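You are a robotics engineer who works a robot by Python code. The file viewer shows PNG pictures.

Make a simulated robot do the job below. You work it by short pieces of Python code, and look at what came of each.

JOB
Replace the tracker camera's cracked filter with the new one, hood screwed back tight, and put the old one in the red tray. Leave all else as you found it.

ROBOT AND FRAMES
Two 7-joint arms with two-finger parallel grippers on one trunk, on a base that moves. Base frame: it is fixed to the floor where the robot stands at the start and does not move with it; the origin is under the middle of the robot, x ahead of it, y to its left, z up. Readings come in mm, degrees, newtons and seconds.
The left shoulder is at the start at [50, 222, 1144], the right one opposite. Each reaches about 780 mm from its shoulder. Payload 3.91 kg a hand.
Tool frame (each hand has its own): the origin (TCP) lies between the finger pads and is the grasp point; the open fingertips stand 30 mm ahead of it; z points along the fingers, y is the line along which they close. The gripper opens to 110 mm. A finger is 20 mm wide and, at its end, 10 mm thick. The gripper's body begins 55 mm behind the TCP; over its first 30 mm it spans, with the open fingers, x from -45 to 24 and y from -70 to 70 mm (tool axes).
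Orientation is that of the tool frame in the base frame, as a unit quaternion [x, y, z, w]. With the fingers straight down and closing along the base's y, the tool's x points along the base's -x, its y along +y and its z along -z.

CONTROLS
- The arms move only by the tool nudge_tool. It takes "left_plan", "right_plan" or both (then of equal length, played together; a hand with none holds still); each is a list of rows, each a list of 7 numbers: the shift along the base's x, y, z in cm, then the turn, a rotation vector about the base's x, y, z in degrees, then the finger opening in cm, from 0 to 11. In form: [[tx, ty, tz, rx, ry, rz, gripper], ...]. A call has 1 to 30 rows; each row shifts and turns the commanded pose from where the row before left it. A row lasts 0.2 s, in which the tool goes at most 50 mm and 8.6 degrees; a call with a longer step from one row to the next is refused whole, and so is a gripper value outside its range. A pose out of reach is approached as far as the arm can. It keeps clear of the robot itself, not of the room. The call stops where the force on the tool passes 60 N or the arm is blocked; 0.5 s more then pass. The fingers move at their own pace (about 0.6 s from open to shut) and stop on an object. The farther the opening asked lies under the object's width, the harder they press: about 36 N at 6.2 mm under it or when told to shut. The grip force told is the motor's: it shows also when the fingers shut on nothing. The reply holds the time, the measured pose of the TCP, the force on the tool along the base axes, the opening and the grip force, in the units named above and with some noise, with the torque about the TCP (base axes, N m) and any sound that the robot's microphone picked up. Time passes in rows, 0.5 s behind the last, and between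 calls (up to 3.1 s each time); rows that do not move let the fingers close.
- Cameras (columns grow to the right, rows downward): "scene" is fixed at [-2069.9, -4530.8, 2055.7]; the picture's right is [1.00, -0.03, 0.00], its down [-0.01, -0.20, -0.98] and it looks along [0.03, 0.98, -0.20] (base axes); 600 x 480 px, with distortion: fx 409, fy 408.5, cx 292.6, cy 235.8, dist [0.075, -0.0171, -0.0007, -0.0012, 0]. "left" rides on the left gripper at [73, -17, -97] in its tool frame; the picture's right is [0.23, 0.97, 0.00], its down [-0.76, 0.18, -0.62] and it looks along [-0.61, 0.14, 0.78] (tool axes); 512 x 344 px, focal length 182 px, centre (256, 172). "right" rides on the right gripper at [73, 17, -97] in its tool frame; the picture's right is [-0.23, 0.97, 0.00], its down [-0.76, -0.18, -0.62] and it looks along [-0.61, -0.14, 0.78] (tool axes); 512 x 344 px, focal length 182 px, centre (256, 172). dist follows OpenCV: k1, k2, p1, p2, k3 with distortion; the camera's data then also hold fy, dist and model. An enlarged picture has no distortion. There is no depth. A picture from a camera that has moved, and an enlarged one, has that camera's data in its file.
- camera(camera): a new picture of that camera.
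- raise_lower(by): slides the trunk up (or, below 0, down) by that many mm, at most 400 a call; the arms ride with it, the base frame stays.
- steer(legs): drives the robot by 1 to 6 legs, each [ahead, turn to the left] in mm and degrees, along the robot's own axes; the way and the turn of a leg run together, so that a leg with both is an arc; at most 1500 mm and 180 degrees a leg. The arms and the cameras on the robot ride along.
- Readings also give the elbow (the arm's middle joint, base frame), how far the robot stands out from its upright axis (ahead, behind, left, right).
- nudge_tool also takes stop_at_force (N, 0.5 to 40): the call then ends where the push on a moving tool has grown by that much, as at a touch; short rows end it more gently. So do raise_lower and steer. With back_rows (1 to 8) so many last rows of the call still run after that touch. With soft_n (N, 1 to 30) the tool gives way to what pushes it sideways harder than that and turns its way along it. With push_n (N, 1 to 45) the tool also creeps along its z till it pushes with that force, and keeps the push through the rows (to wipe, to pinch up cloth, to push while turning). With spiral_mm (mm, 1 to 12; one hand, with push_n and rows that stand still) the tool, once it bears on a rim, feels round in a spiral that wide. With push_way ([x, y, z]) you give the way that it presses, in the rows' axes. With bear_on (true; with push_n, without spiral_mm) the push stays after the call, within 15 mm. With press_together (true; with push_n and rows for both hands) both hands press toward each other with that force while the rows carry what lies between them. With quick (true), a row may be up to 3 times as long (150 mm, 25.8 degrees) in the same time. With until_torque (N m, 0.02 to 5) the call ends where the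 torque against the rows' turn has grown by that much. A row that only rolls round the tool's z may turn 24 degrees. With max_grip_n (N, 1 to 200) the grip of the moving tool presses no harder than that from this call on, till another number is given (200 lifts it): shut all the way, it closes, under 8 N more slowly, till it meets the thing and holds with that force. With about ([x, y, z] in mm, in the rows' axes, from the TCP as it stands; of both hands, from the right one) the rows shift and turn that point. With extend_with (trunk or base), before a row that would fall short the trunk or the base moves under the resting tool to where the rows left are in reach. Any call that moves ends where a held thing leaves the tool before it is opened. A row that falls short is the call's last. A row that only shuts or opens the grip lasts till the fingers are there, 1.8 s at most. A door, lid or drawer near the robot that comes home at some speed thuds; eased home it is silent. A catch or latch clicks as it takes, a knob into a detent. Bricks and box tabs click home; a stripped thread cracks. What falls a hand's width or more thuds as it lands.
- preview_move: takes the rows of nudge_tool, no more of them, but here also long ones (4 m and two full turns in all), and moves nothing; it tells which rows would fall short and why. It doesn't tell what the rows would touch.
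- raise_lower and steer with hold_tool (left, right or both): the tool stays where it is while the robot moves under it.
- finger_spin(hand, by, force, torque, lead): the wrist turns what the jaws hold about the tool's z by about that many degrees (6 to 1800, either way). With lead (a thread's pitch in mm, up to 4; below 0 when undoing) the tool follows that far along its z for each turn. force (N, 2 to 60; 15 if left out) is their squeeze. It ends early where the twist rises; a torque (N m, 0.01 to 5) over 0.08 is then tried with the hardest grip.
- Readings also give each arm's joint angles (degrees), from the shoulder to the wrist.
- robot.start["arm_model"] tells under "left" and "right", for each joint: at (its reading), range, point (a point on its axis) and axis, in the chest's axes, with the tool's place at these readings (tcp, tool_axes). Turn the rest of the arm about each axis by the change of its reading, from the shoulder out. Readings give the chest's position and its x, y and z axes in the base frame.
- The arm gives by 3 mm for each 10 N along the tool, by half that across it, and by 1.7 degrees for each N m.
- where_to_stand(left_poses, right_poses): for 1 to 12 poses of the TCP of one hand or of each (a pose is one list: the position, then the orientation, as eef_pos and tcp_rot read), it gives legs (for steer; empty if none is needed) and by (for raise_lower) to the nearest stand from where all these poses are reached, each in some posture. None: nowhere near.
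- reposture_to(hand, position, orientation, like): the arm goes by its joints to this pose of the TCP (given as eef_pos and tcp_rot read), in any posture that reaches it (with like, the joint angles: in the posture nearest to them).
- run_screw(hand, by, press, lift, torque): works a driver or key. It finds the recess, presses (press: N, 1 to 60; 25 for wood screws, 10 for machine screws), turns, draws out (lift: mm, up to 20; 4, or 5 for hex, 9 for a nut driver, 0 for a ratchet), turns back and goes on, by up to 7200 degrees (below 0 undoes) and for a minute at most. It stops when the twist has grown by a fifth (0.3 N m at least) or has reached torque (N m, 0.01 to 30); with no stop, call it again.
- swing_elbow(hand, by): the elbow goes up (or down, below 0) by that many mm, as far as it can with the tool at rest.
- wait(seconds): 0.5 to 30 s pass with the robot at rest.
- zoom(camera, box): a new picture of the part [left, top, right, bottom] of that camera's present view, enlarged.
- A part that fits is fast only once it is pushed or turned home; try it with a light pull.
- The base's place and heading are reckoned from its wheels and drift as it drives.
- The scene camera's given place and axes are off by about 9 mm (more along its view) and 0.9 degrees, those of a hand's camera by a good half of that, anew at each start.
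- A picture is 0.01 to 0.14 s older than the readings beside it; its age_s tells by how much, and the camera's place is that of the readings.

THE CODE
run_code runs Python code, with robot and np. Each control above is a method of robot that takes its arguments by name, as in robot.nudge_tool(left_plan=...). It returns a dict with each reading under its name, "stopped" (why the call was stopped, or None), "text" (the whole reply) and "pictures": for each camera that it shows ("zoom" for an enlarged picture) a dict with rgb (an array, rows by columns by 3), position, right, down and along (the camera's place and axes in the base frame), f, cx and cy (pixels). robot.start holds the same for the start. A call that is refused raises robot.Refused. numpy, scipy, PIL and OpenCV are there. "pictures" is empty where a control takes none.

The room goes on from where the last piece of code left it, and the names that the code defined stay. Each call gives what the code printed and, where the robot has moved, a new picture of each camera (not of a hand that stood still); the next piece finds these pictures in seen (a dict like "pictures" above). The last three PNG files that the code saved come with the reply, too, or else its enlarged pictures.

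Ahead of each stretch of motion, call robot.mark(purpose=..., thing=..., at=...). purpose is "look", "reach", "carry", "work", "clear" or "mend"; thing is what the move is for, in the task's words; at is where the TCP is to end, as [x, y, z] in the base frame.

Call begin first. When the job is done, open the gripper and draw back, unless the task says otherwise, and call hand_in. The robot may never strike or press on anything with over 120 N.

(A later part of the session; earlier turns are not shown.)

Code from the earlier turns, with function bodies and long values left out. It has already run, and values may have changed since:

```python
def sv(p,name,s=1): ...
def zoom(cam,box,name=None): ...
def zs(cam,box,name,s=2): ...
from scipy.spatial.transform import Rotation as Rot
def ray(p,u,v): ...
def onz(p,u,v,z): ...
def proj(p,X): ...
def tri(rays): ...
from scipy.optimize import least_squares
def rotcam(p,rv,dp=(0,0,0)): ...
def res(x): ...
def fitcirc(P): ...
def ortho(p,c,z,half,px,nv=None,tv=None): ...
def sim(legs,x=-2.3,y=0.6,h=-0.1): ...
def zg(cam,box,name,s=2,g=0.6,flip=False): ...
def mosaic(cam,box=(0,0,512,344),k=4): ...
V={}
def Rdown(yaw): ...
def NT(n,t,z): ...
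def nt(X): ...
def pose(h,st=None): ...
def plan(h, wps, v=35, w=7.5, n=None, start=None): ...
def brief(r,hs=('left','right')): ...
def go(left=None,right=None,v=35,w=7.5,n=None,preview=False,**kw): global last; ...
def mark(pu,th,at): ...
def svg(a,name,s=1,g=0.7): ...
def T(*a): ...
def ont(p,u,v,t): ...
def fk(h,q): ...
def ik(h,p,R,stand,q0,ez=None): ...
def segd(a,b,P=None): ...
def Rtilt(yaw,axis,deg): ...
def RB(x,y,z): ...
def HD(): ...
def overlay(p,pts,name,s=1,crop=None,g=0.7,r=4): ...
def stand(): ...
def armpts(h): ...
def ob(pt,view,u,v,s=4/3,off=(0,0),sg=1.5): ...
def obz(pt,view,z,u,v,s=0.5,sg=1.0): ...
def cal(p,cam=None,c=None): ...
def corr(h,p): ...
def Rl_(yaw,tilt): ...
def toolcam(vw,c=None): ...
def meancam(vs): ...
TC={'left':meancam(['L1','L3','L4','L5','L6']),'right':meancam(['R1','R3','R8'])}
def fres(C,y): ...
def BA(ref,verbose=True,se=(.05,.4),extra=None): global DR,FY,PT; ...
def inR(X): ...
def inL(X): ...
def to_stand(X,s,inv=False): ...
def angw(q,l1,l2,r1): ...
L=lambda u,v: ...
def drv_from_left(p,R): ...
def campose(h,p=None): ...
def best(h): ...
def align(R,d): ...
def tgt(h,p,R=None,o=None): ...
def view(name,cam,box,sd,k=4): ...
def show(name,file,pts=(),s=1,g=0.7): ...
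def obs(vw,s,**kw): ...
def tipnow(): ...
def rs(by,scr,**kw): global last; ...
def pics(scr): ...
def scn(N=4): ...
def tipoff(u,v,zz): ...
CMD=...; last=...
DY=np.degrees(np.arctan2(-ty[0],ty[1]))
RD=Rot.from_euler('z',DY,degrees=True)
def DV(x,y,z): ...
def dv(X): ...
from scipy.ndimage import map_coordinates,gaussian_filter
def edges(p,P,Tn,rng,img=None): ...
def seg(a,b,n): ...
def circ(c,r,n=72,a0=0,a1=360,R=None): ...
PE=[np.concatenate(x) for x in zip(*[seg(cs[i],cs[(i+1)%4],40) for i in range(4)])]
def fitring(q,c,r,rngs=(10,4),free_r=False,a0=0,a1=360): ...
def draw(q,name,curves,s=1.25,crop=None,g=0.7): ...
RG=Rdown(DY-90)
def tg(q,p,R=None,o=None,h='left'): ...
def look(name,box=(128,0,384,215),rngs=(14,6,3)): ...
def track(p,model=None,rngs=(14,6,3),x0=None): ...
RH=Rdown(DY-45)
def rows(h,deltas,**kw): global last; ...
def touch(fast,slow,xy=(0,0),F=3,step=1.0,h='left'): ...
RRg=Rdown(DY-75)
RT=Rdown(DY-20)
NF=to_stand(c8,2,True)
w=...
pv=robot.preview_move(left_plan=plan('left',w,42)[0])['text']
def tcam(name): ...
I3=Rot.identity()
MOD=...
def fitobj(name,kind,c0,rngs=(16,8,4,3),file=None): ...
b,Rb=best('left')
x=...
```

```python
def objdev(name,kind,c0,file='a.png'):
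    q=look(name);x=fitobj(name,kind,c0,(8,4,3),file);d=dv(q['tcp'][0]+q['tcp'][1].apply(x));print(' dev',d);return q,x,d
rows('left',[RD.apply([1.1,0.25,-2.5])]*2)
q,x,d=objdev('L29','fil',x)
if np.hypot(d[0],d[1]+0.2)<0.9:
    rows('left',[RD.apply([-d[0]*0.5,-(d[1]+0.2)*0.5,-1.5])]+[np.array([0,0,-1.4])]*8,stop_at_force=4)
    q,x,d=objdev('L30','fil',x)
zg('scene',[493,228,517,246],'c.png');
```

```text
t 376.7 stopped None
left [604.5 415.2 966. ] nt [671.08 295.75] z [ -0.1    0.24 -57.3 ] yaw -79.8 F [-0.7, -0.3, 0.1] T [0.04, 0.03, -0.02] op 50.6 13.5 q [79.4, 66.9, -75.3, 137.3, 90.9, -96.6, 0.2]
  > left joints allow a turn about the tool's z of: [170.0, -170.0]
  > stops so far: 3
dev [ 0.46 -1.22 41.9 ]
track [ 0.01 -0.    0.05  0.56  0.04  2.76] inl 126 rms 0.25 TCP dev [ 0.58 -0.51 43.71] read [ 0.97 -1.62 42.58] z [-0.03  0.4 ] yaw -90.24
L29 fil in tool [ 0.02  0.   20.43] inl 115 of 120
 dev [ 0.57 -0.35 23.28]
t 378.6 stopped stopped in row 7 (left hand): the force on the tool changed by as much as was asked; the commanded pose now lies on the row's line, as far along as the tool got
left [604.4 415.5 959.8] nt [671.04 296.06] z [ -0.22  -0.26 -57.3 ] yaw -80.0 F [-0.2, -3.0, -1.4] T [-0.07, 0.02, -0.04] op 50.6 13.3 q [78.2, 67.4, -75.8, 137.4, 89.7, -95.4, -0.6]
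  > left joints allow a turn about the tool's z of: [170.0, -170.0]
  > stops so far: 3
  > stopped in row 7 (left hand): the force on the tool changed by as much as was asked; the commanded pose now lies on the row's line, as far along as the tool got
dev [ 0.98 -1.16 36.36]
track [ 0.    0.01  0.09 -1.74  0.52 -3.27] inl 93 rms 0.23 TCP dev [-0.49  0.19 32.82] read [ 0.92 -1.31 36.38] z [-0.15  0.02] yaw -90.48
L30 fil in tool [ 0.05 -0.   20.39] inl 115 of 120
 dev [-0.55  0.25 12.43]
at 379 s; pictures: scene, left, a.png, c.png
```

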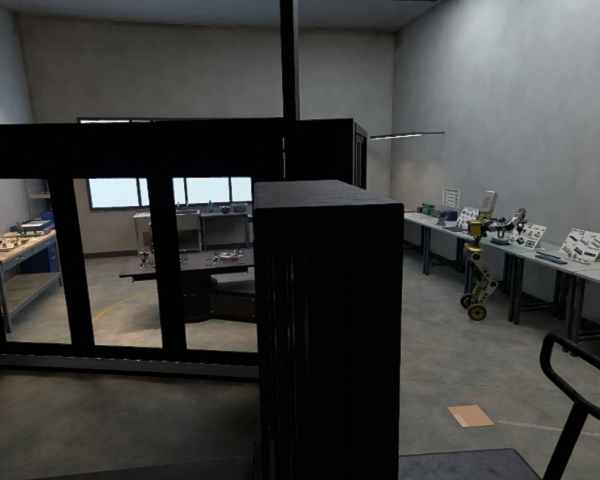

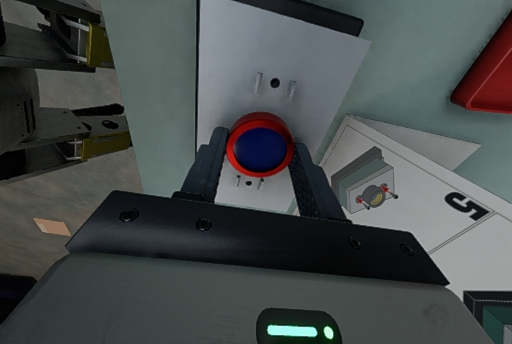

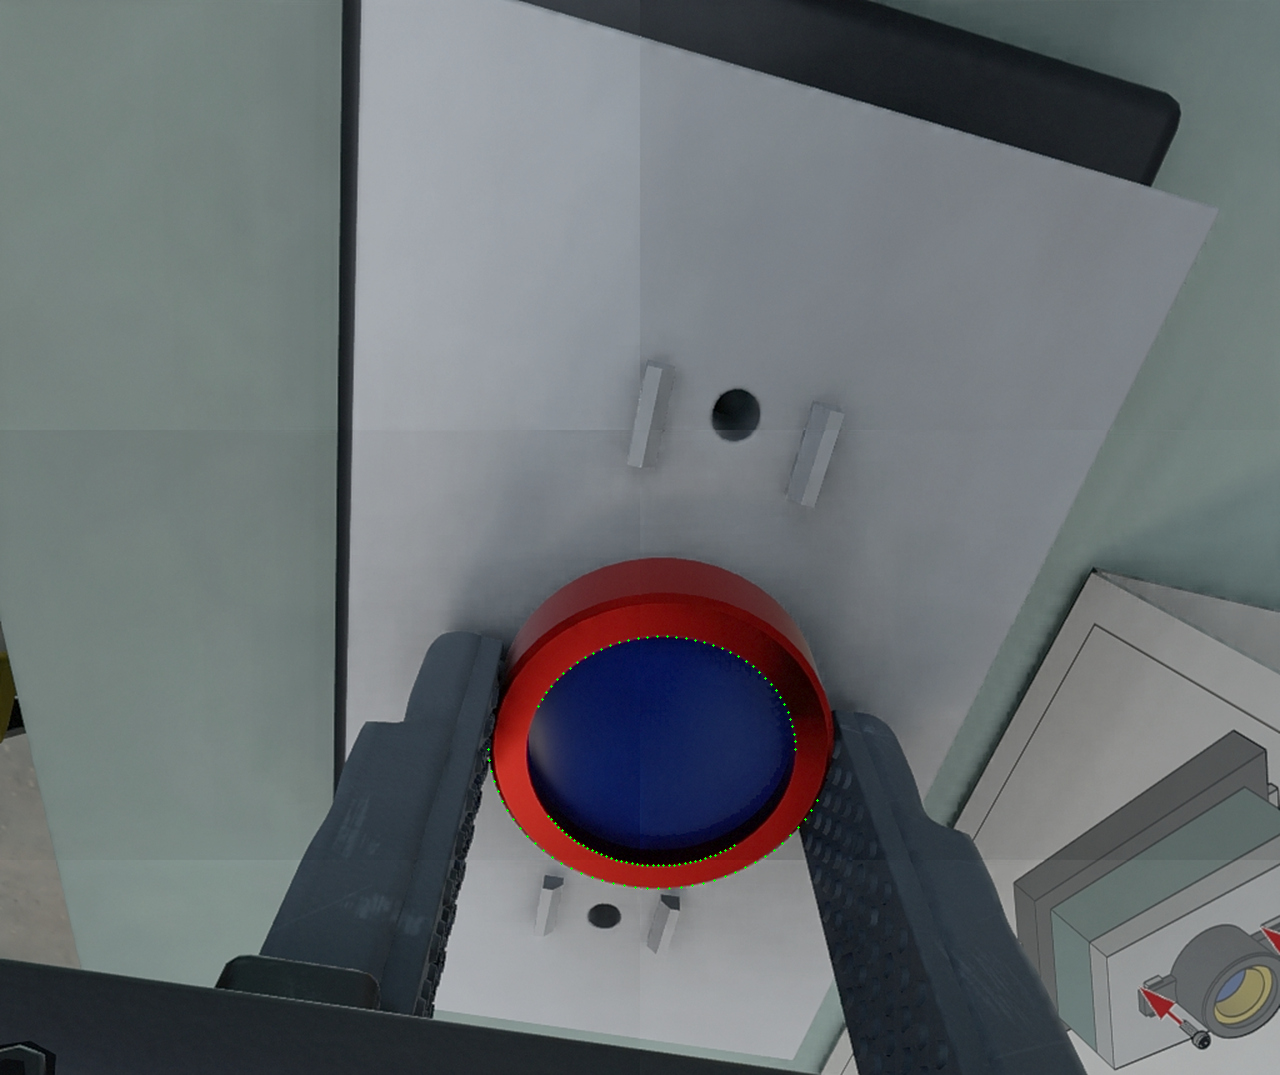

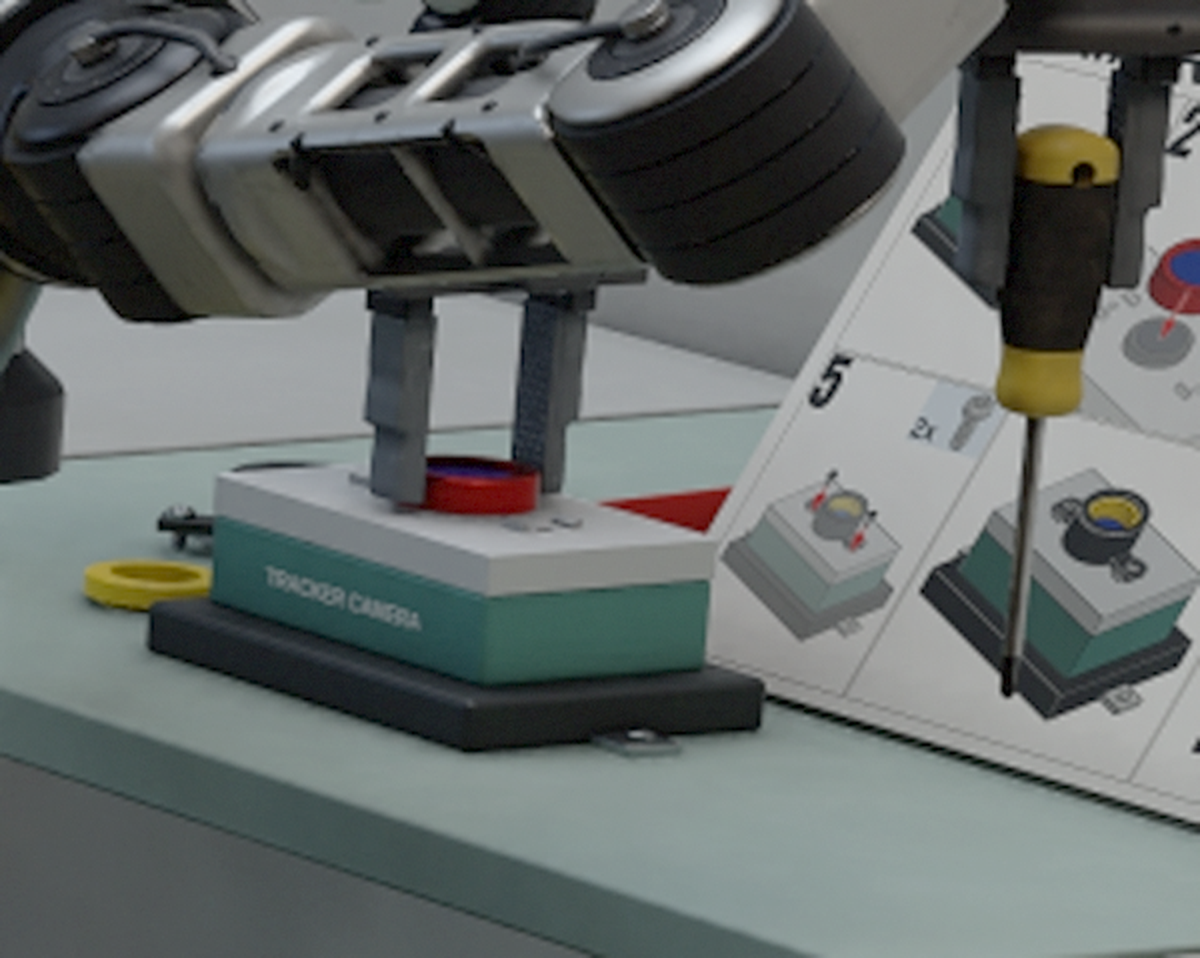

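```python
def edges(p,P,Tn,rng,pol=False):
    a=proj(p,P);d=proj(p,P+Tn*0.2)-a;d/=np.linalg.norm(d,axis=1)[:,None];N=np.c_[d[:,1],-d[:,0]]
    s=np.arange(-rng,rng+.01,.25);xy=a[:,None]+s[None,:,None]*N[:,None]-0.5
    im=p['rgb'];pr=np.stack([np.mean([map_coordinates(im[...,c],[xy[...,1]+j*d[:,1:2],xy[...,0]+j*d[:,0:1]],order=1,output=float) for j in(-1.5,0,1.5)],0) for c in range(3)],-1)
    ok=pr.sum(-1).min(1)>0
    gg=gaussian_filter(pr,(0,3,0),order=(0,1,0))*4
    g=gg[...,0] if pol else np.linalg.norm(gg,axis=-1);i=g.argmax(1)
    ok&=(i>1)&(i<len(s)-2)&(g.max(1)>3)
    return a+s[i][:,None]*N,N,ok
hl=[circ(DV(0,y,0),3.23,12) for y in(46,-46)]
PE2=[np.concatenate([PE[0]]+[h[0] for h in hl]),np.concatenate([PE[1]]+[-h[1] for h in hl])]
def track(p,model=None,rngs=(16,8,3),x0=None):
    P,Tn=model or PE2;q0=cal(p);q0=rotcam(q0,np.radians(0.2)*RD.apply([1,0,0]));x=np.zeros(6) if x0 is None else np.array(x0,float);cm=lambda x:rotcam(q0,np.radians(x[:3]),x[3:])
    for rng in rngs:
        e,N,ok=edges(cm(x),P,Tn,rng,True);s=rng/5
        raw=lambda x:((proj(cm(x),P[ok])-e[ok])*N[ok]).sum(1)
        def f(x): r=raw(x);return np.r_[np.sign(r)*s*np.sqrt(np.log1p((r/s)**2)),x/[.03,.03,.05,2,2,2]]
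        x=least_squares(f,x).x
    q=cm(x);T=cal(TC[p['cam']]);r=raw(x)
    R=Rot.from_matrix(np.stack([q['right'],q['down'],q['along']],1)@np.stack([T['right'],T['down'],T['along']],1).T);tp=q['position']-R.apply(T['position'])
    inl=abs(r)<1;M=(RD.inv()*R).as_matrix()
    print('track',x,'inl',inl.sum(),'rms',r[inl].std().round(2),'TCP dev',dv(tp),'read',dv(pose(p['cam'],p['st'])[0]),'z',M[:2,2]*57.3,'yaw',np.degrees(np.arctan2(-M[1,0],-M[0,0])).round(2))
    q['tcp']=(tp,R);return q
for nm in('L21','L22','L23','L28','L29','L30'):print(nm);q=track(V[nm])
print(dv(q['tcp'][0]+q['tcp'][1].apply(x)))
draw(q,'a.png',[PE2[0]])
```

```text
L21
track [0.01 0.   0.07 0.74 0.32 0.73] inl 156 rms 0.32 TCP dev [-1.54  0.94 52.24] read [-0.61  0.3  51.68] z [0.24 0.57] yaw -90.09
L22
track [ 0.   -0.01  0.06 -0.58  1.58 -0.2 ] inl 110 rms 0.38 TCP dev [-1.2   2.61 32.36] read [-0.8   1.97 31.88] z [-0.05  0.23] yaw -90.08
L23
track [-0.02 -0.01  0.07  0.63  0.24 -0.15] inl 110 rms 0.41 TCP dev [ 0.8   1.78 32.92] read [ 0.76  0.56 33.28] z [-0.05  0.22] yaw -90.07
L28
track [-0.   -0.    0.05 -0.69  1.11 -0.57] inl 135 rms 0.27 TCP dev [-2.47 -0.86 48.  ] read [-2.27  0.11 48.38] z [0.01 0.47] yaw -90.25
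L29
track [ 0.01 -0.01  0.05  0.54  0.06  2.71] inl 142 rms 0.31 TCP dev [ 0.56 -0.5  43.66] read [ 0.97 -1.62 42.58] z [-0.03  0.39] yaw -90.24
L30
track [ 0.01 -0.    0.09 -1.07  0.45 -0.42] inl 142 rms 0.35 TCP dev [ 0.19  0.02 35.67] read [ 0.92 -1.31 36.38] z [-0.14  0.03] yaw -90.47
[ 0.14  0.08 15.28]
at 379 s; pictures: a.png
```

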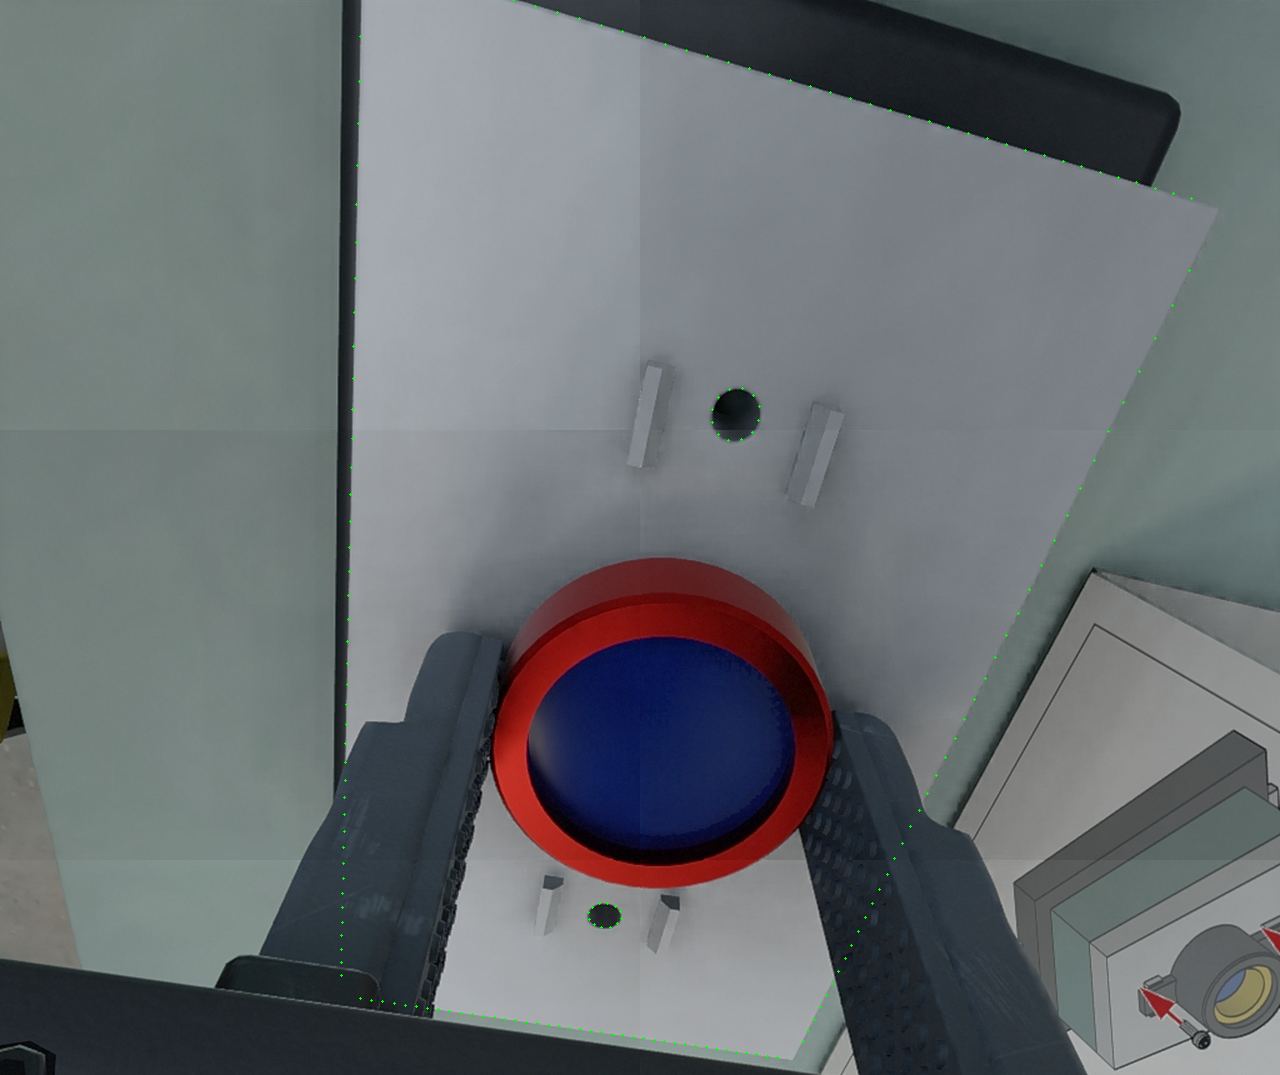

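```python
mark('work','new filter',DV(0,0,34.5))
rows('left',[RD.apply([0,-0.6,-0.9])]+[np.array([0,0,-0.9])]*4,stop_at_force=6)
q,x,d=objdev('L31','fil',x)
if d[2]<14.7:
    mark('clear','new filter',DV(0,0,58))
    go(left=[(None,None,66)],n=1)
    q,x,d=objdev('L32','fil',x)
    mark('reach','yellow ring',DV(-5.7,168,-39.5))
    go(left=[tg(q,DV(0,2,56),RG),tg(q,DV(0,25,62),RG),tg(q,DV(-4,140,55),RRg),tg(q,DV(-5.5,168,20),RRg),tg(q,DV(-5.5,168,-26),RRg)],v=32)
    view('L33','left',(192,86,320,215),4);x=fitobj('L33','ring',[0,0,37],(16,8,4,3),'b.png')
    for nm in('L18',):xx=fitobj(nm,'ring',[1,0,22.4],(6,3));qq=track(V[nm]);print(dv(qq['tcp'][0]+qq['tcp'][1].apply(xx)))
```

```text
t 379.9 stopped stopped in row 4 (left hand): the force on the tool changed by as much as was asked; the commanded pose now lies on the row's line, as far along as the tool got
left [603.7 416.3 957.3] nt [670.5  296.97] z [ -0.25   0.06 -57.3 ] yaw -79.5 F [0.9, -3.9, 0.0] T [-0.04, -0.02, 0.01] op 50.6 13.3 q [78.0, 67.3, -75.9, 137.4, 89.3, -95.4, 0.0]
  > left joints allow a turn about the tool's z of: [170.0, -170.0]
  > stops so far: 3
  > stopped in row 4 (left hand): the force on the tool changed by as much as was asked; the commanded pose now lies on the row's line, as far along as the tool got
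dev [-0.15 -0.16 33.8 ]
track [ 0.01 -0.    0.1   0.83 -0.37  0.94] inl 130 rms 0.36 TCP dev [ 0.19 -0.07 34.41] read [ 0.38 -0.39 33.88] z [-0.09  0.21] yaw -90.05
L31 fil in tool [ 0.13 -0.03 20.25] inl 115 of 120
 dev [ 0.13  0.13 14.16]
t 380.4 stopped None
left [603.2 418.  958.6] nt [670.32 298.74] z [ -0.25   0.06 -57.3 ] yaw -79.5 F [-1.2, 0.0, 0.4] T [0.01, -0.01, -0.01] op 65.7 0.0 q [78.0, 67.5, -75.8, 137.4, 89.4, -95.4, -0.2]
  > left joints allow a turn about the tool's z of: [170.0, -170.0]
  > stops so far: 3
track [ 0.02 -0.01  0.06  0.31 -0.13  0.2 ] inl 143 rms 0.35 TCP dev [ 0.41  1.17 34.28] read [ 0.2   1.37 35.18] z [-0.09  0.28] yaw -90.03
L32 fil in tool [-1.26 -0.25 20.31] inl 120 of 120
 dev [ 0.13  0.01 13.96]
t 382.7 stopped None
left [567.1 577.3 898.7] nt [664.43 461.97] z [  0.13  -0.22 -57.3 ] yaw -64.4 F [-0.4, 0.6, 1.0] T [-0.01, 0.01, 0.05] op 65.7 0.0 q [71.0, 105.9, -88.5, 137.3, 81.1, -74.7, -21.9]
  > left joints allow a turn about the tool's z of: [150.0, -190.0]
  > stops so far: 3
L33 ring in tool [ 2.33  0.05 35.3 ] inl 116 of 120
L18 ring in tool [ 1.21 -0.18 22.37] inl 108 of 120
track [-0.02 -0.01  0.06 -0.55 -0.21  0.19] inl 138 rms 0.33 TCP dev [ 0.26 -1.42 46.43] read [ 0.86 -1.09 45.78] z [-0.48  0.07] yaw -89.89
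[-0.11 -0.19 24.06]
at 383 s; pictures: scene, left, a.png, b.png
```

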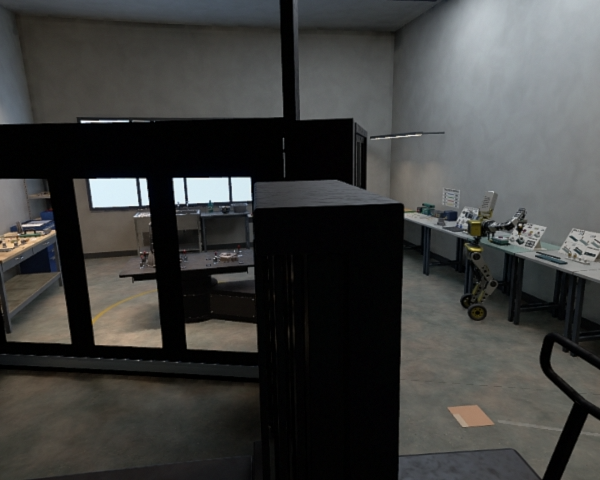

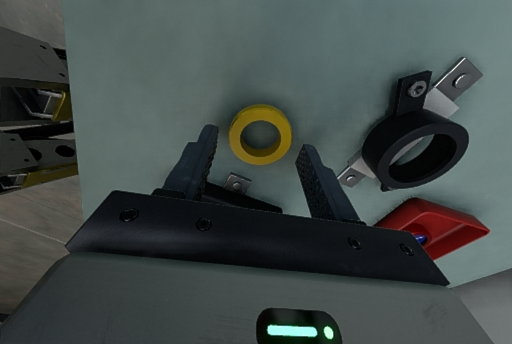

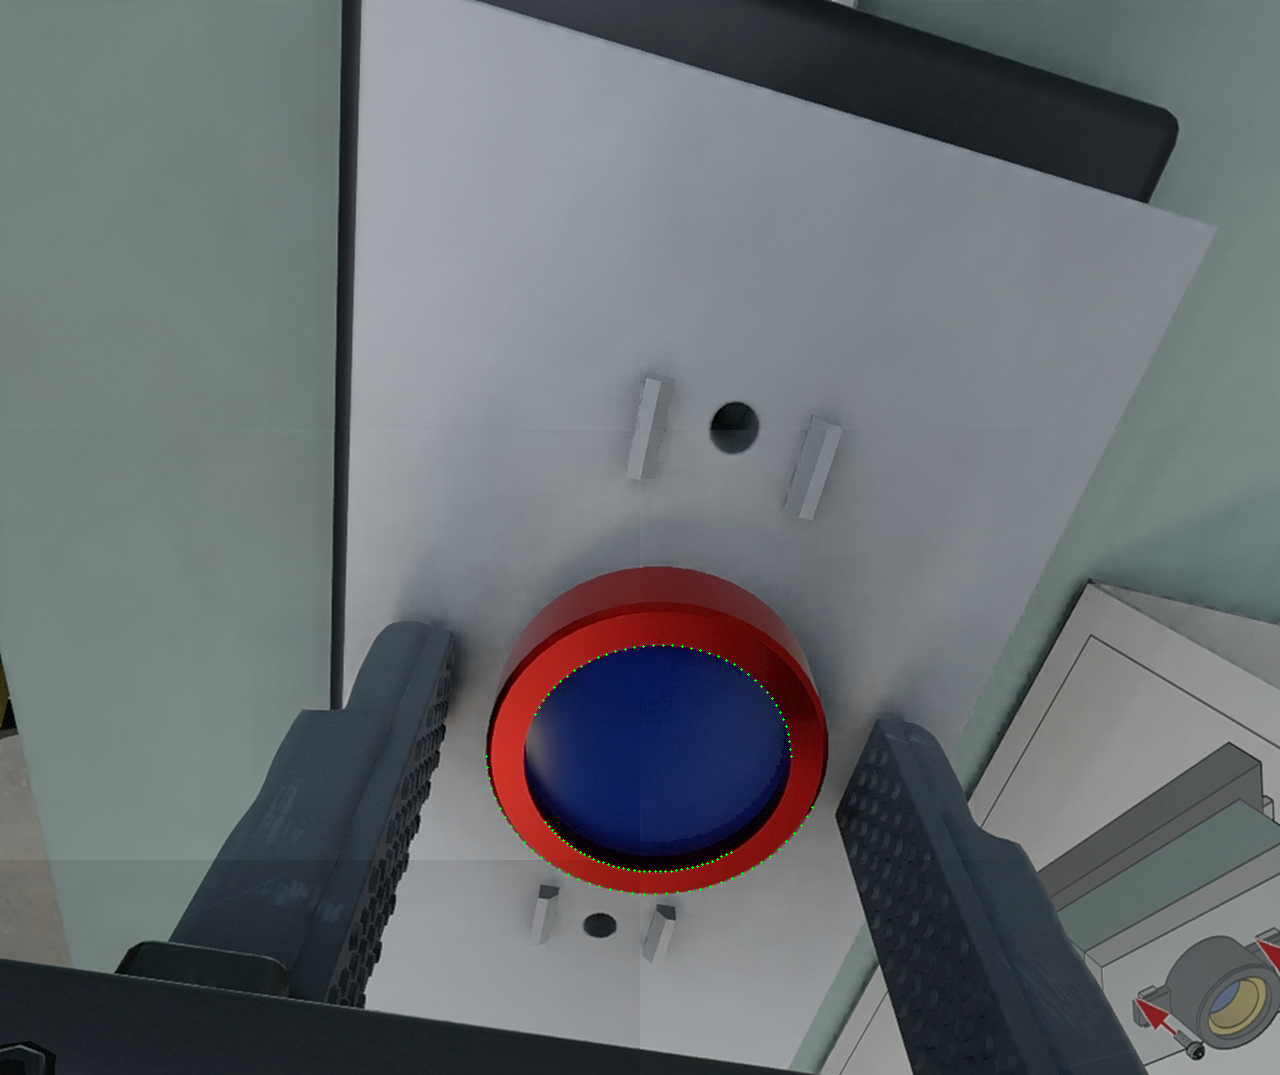

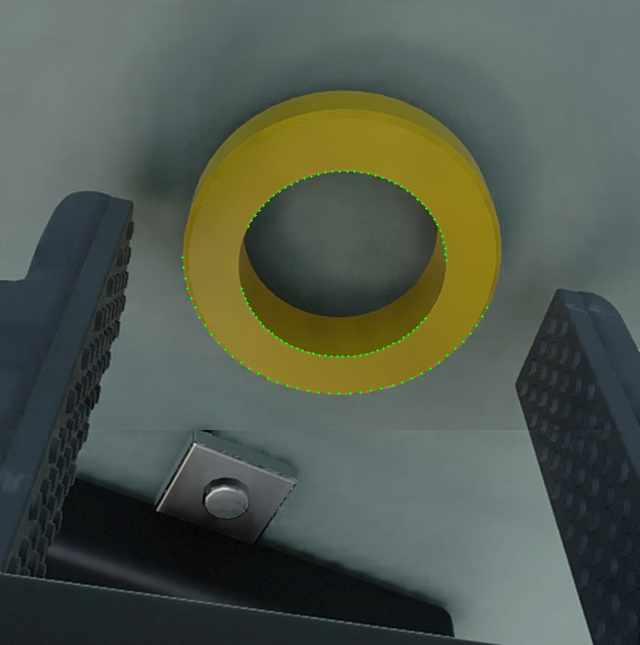

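```python
b,Rb=best('left')
go(left=[(CMD['left'][0]+Rb.apply(x-[0.5,0,22]),None,61)],n=2)
go(left=[(None,None,0)],n=1,max_grip_n=14)
view('L34','left',(192,86,320,215),4);x=fitobj('L34','ring',[0,0,22],(12,6,3))
if 48<last['left_opening']<54 and 20.3<x[2]<24.5:
    mark('carry','yellow ring',DV(0,0,46))
    go(left=[tgt('left',DV(-5,168,22),RRg),tgt('left',DV(-4,140,62),RRg),tgt('left',DV(0,12,68),RG),tgt('left',DV(0.5,-0.5,56),RG)],v=30)
    q,x,d=objdev('L35','ring',x)
```

```text
t 383.5 stopped None
left [565.7 579.2 886.1] nt [663.4 464.1] z [  0.13  -0.22 -57.3 ] yaw -64.4 F [0.1, -0.1, -0.2] T [0.01, -0.02, -0.01] op 61.6 0.1 q [69.6, 105.4, -90.2, 136.7, 79.0, -72.4, -21.7]
  > left joints allow a turn about the tool's z of: [150.0, -190.0]
  > stops so far: 3
t 384.5 stopped None
left [565.6 579.3 886.1] nt [663.32 464.21] z [  0.04  -0.16 -57.3 ] yaw -64.4 F [0.6, 0.1, -0.2] T [-0.02, -0.03, 0.01] op 51.4 14.3 q [69.6, 105.5, -90.2, 136.7, 79.0, -72.4, -21.6]
  > left joints allow a turn about the tool's z of: [150.0, -190.0]
  > stops so far: 3
L34 ring in tool [ 0.81 -0.17 23.58] inl 105 of 120
t 387.0 stopped None
left [606.8 419.4 978.4] nt [674.12 299.45] z [  0.27  -0.22 -57.3 ] yaw -79.1 F [0.4, -0.7, 0.6] T [0.0, -0.01, 0.02] op 51.3 13.7 q [80.4, 67.6, -72.8, 136.8, 93.5, -98.2, -0.4]
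  > left joints allow a turn about the tool's z of: [170.0, -170.0]
  > stops so far: 3
track [ 0.02  0.    0.02 -0.28 -0.02 -0.02] inl 147 rms 0.32 TCP dev [ 3.43  2.64 55.48] read [ 4.    2.08 54.98] z [0.23 0.02] yaw -89.81
L35 ring in tool [ 0.67 -0.15 23.8 ] inl 109 of 120
 dev [ 3.38  3.32 31.68]
at 387 s; pictures: scene, left, a.png
```

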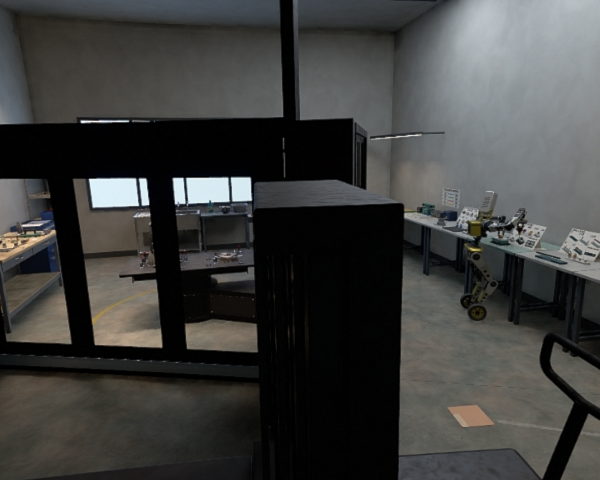

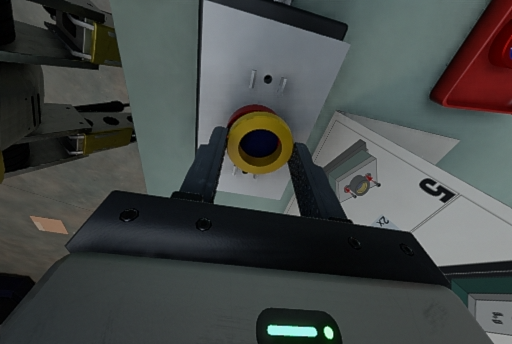

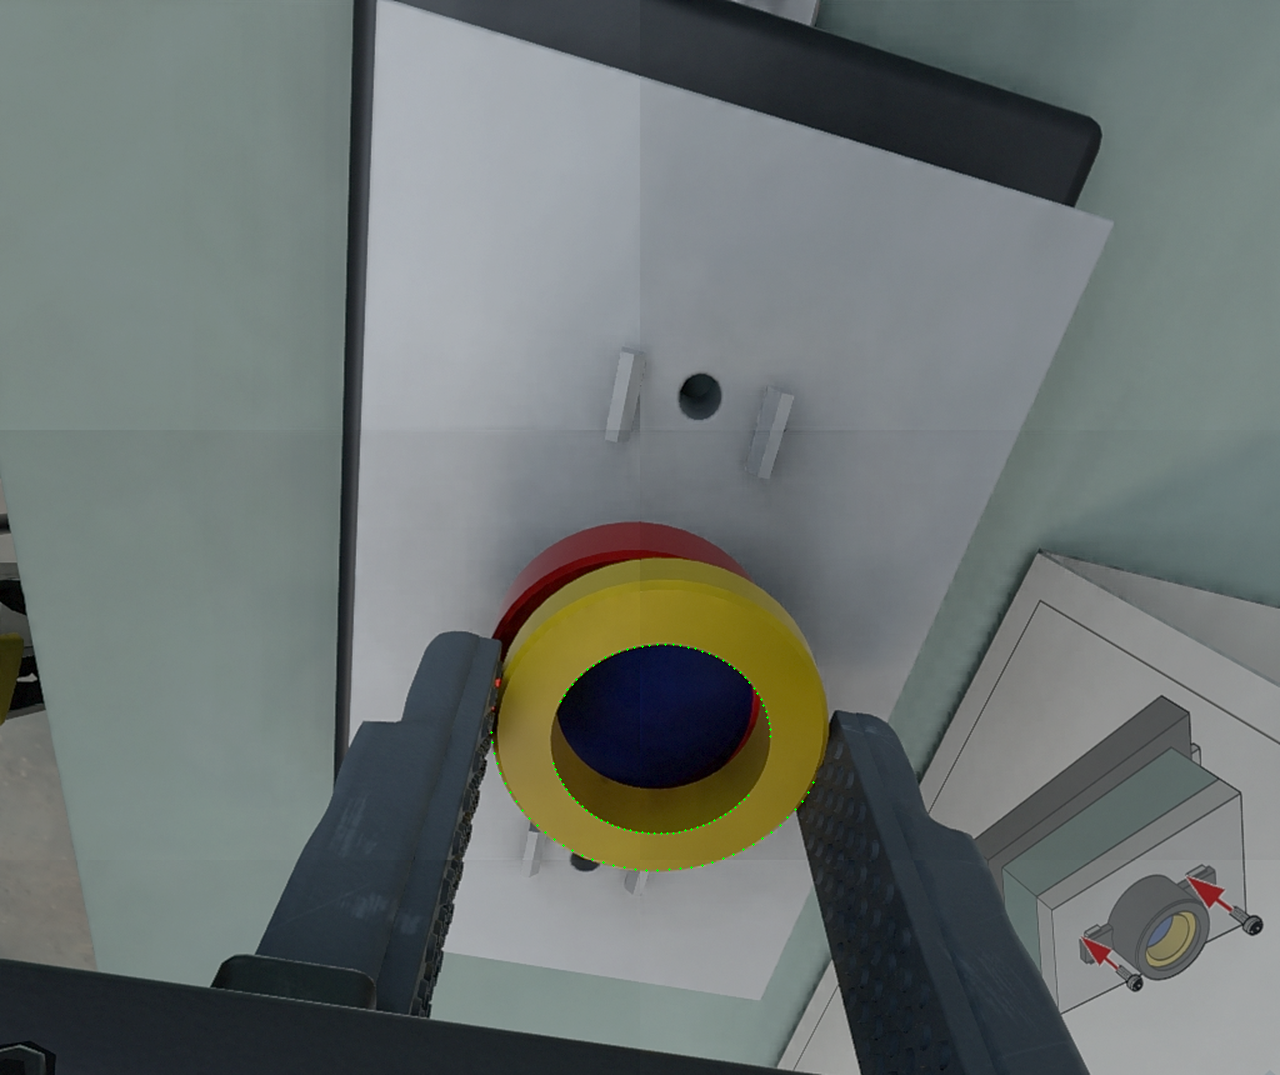

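```python
rows('left',[RD.apply([-1.5,-1.6,-0.5])]*2)
q,x,d=objdev('L36','ring',x)
if np.hypot(d[0]-0.1,d[1])<0.8:
    rows('left',[RD.apply([-d[0]*0.4,-d[1]*0.4,-1.0])]+[np.array([0,0,-1.3])]*7,stop_at_force=6)
    q,x,d=objdev('L37','ring',x)
zg('scene',[493,228,517,246],'c.png');
```

```text
t 387.6 stopped None
left [602.3 415.2 977.7] nt [668.92 296.15] z [  0.18  -0.15 -57.3 ] yaw -79.1 F [0.4, -0.1, -0.3] T [0.02, 0.01, -0.02] op 51.3 13.6 q [80.2, 66.7, -73.0, 137.5, 93.3, -98.1, 1.1]
  > left joints allow a turn about the tool's z of: [170.0, -170.0]
  > stops so far: 3
dev [-1.15 -1.11 54.41]
track [-0.01 -0.    0.08  0.79  0.28 -0.51] inl 137 rms 0.29 TCP dev [-0.17 -0.54 53.8 ] read [-1.2  -1.21 54.28] z [0.19 0.09] yaw -89.76
L36 ring in tool [ 0.66 -0.14 23.82] inl 107 of 120
 dev [-0.23  0.16 29.98]
t 389.3 stopped stopped in row 6 (left hand): the force on the tool changed by as much as was asked; the commanded pose now lies on the row's line, as far along as the tool got
left [603.  416.  973.5] nt [669.75 296.81] z [  0.27  -0.22 -57.3 ] yaw -79.1 F [0.2, 0.7, 0.2] T [0.0, -0.01, 0.0] op 51.3 13.5 q [79.6, 66.9, -73.2, 137.6, 92.5, -97.7, 1.0]
  > left joints allow a turn about the tool's z of: [170.0, -170.0]
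  > stops so far: 3
  > stopped in row 6 (left hand): the force on the tool changed by as much as was asked; the commanded pose now lies on the row's line, as far along as the tool got
dev [-0.39 -0.78 50.08]
track [ 0.   -0.    0.06 -0.35 -0.22  0.6 ] inl 140 rms 0.3 TCP dev [-0.71 -0.79 50.43] read [-0.36 -0.56 50.08] z [0.18 0.07] yaw -89.79
L37 ring in tool [ 0.86 -0.16 23.31] inl 103 of 120
 dev [-0.8   0.09 27.12]
at 389 s; pictures: scene, left, a.png, c.png
```

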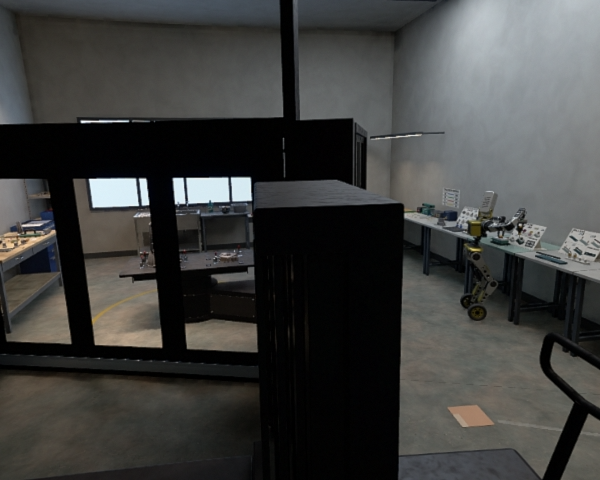

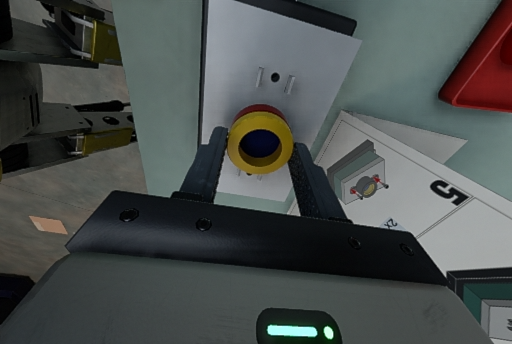

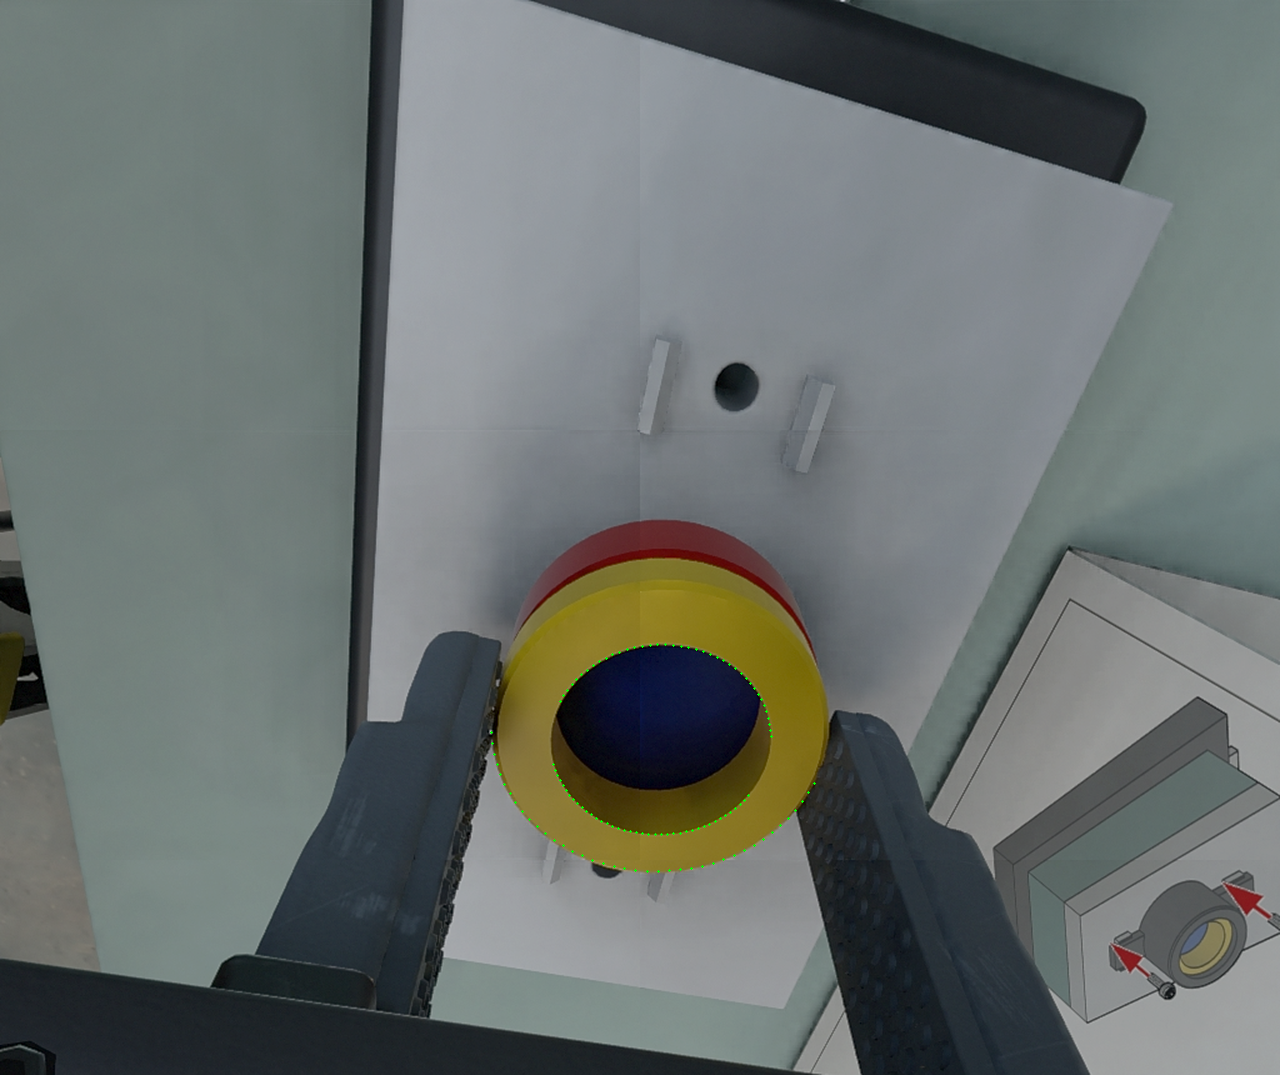

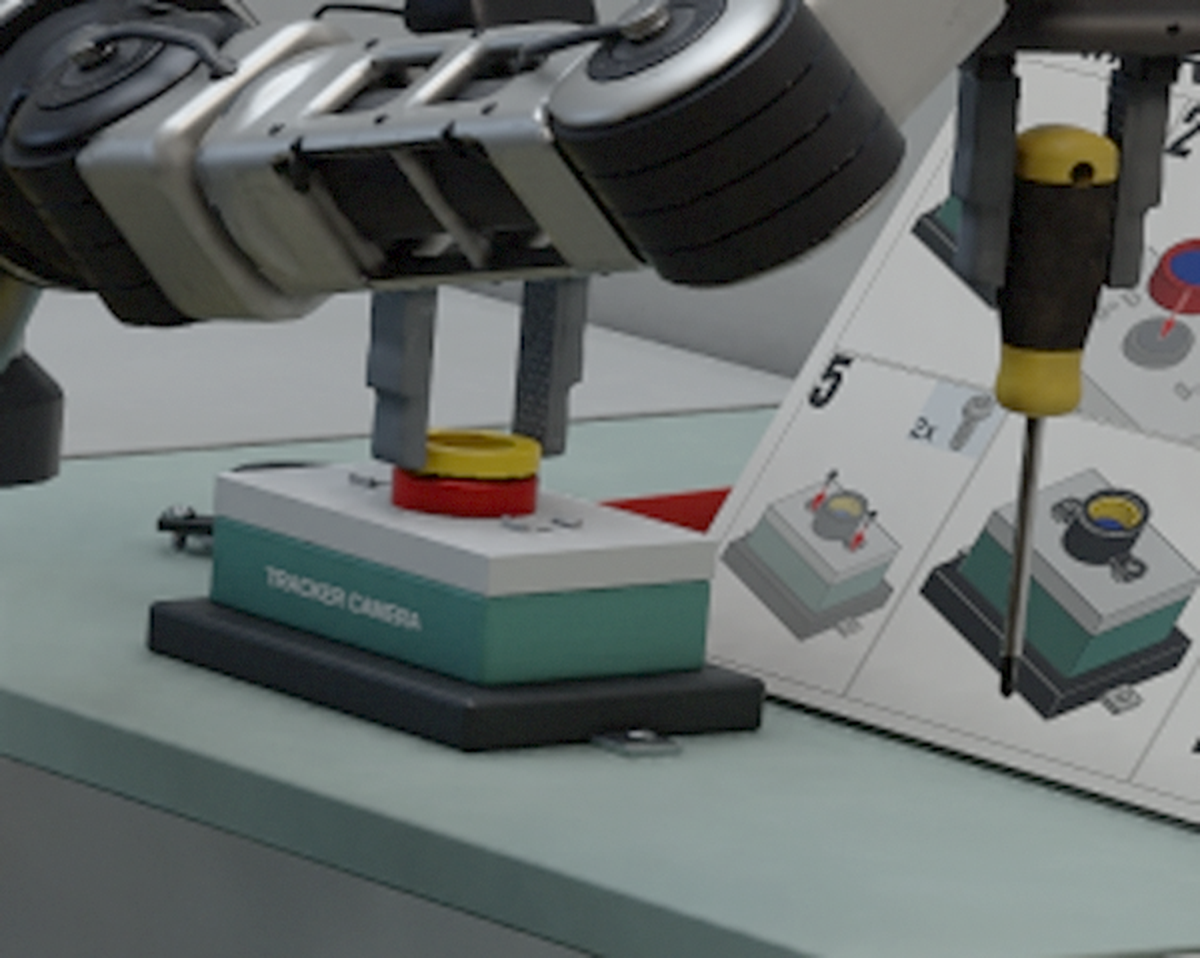

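```python
mark('work','yellow ring',DV(0,-0.8,47.5))
rows('left',[RD.apply([0.8,0,0])]+[np.array([0,0,-1.0])]*6,stop_at_force=6)
q,x,d=objdev('L38','ring',x)
```

```text
t 391.5 stopped stopped in row 7 (left hand): the force on the tool changed by as much as was asked; the commanded pose now lies on the row's line, as far along as the tool got
left [603.6 414.1 970.6] nt [669.99 294.83] z [  0.25  -0.06 -57.3 ] yaw -79.3 F [0.0, 0.5, 0.8] T [0.03, 0.03, 0.02] op 51.3 13.9 q [79.1, 66.8, -73.5, 137.7, 91.6, -97.5, 1.1]
  > left joints allow a turn about the tool's z of: [170.0, -170.0]
  > stops so far: 3
  > stopped in row 7 (left hand): the force on the tool changed by as much as was asked; the commanded pose now lies on the row's line, as far along as the tool got
dev [-0.39 -2.05 47.28]
track [-0.   -0.    0.05  0.13  0.01  0.12] inl 140 rms 0.31 TCP dev [-0.46 -1.22 47.25] read [-0.12 -2.53 47.18] z [0.48 0.13] yaw -89.82
L38 ring in tool [ 0.73 -0.12 23.29] inl 110 of 120
 dev [-0.39 -0.44 23.96]
at 391 s; pictures: scene, left, a.png
```

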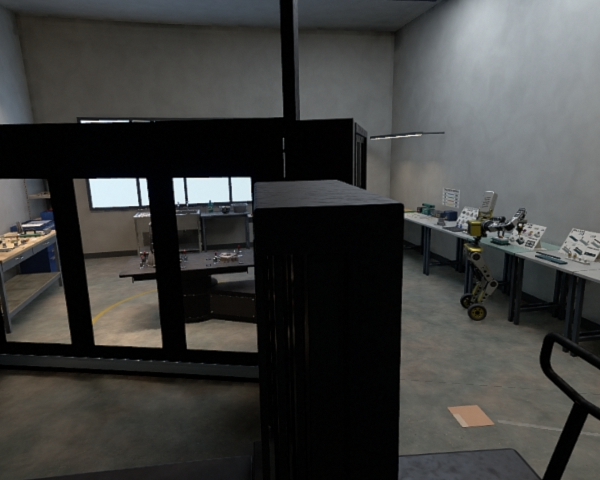

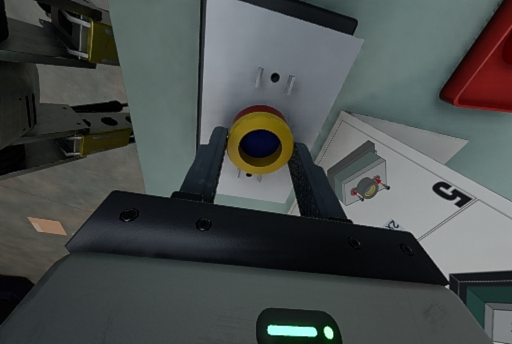

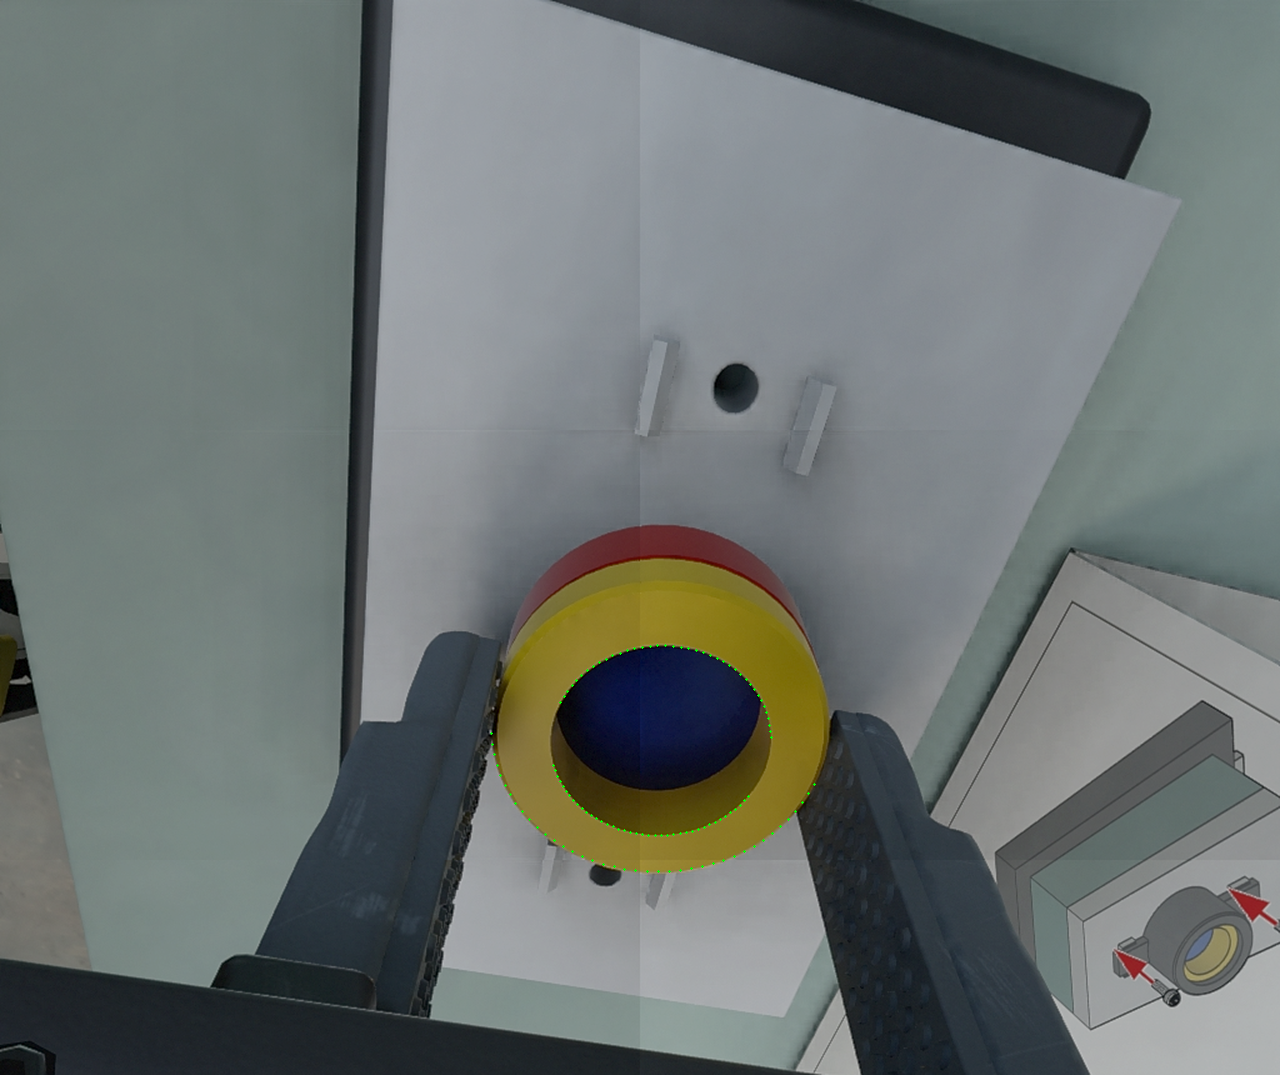

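```python
mark('clear','yellow ring',DV(0,0,68))
go(left=[(None,None,64)],n=1)
q,x,d=objdev('L39','ring',x)
mark('reach','hood',DV(100,218.5,-28))
go(left=[tg(q,DV(0,0,68),RG,70),tg(q,DV(8,30,74),Rdown(DY-85),76),tg(q,DV(85,190,55),RH),tg(q,DV(99,219,20),RH),tg(q,DV(99,219,-3),RH)],v=35)
view('L40','left',(192,43,320,215),4);x=fitobj('L40','hood',[-1,0,36],(24,12,6,3),'b.png')
for nm,c0 in(('L11',[-1,0.6,12]),('L12',[-1,0,11.5])):xx=fitobj(nm,'hood',c0,(6,3));qq=track(V[nm],PE);print(dv(qq['tcp'][0]+qq['tcp'][1].apply(xx)))
```

```text
t 392.0 stopped None
left [603.9 414.1 970.6] nt [670.28 294.78] z [ -0.16  -0.02 -57.3 ] yaw -79.1 F [0.2, -1.5, 0.9] T [-0.01, -0.04, -0.01] op 64.2 0.0 q [79.1, 66.6, -73.5, 137.2, 92.0, -97.6, 0.8]
  > left joints allow a turn about the tool's z of: [170.0, -170.0]
  > stops so far: 3
track [ 0.01 -0.01  0.04 -0.53  0.03  0.18] inl 143 rms 0.32 TCP dev [ 0.06 -1.31 47.3 ] read [ 0.17 -2.59 47.18] z [-0.13  0.23] yaw -89.78
L39 ring in tool [ 0.94 -0.33 23.1 ] inl 115 of 120
 dev [-0.33 -0.27 24.21]
t 394.4 stopped None
left [660.7 647.9 923.1] nt [769.51 513.96] z [ -0.07  -0.22 -57.3 ] yaw -34.6 F [-0.6, -0.3, -0.6] T [-0.02, -0.03, -0.01] op 76.0 0.0 q [68.2, 97.2, -76.2, 111.5, 89.9, -81.7, -10.1]
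  > left joints allow a turn about the tool's z of: [160.0, -180.0]
  > stops so far: 3
L40 hood in tool [-1.27  1.14 37.95] inl 118 of 120
L11 hood in tool [-1.12  0.69 12.19] inl 115 of 120
track [ 0.02 -0.    0.08  0.36  0.56 -1.01] inl 123 rms 0.29 TCP dev [-0.65  0.86 39.02] read [ 0.06  0.59 38.98] z [0.02 0.11] yaw -90.1
[ 0.04 -0.23 26.83]
L12 hood in tool [-1.66 -0.08 10.98] inl 115 of 120
track [-0.   -0.01  0.04  0.33  0.12  0.79] inl 122 rms 0.24 TCP dev [ 0.58  1.35 38.74] read [ 0.82  0.85 38.98] z [-0.08  0.15] yaw -90.07
[ 0.49 -0.28 27.75]
at 394 s; pictures: scene, left, a.png, b.png
```

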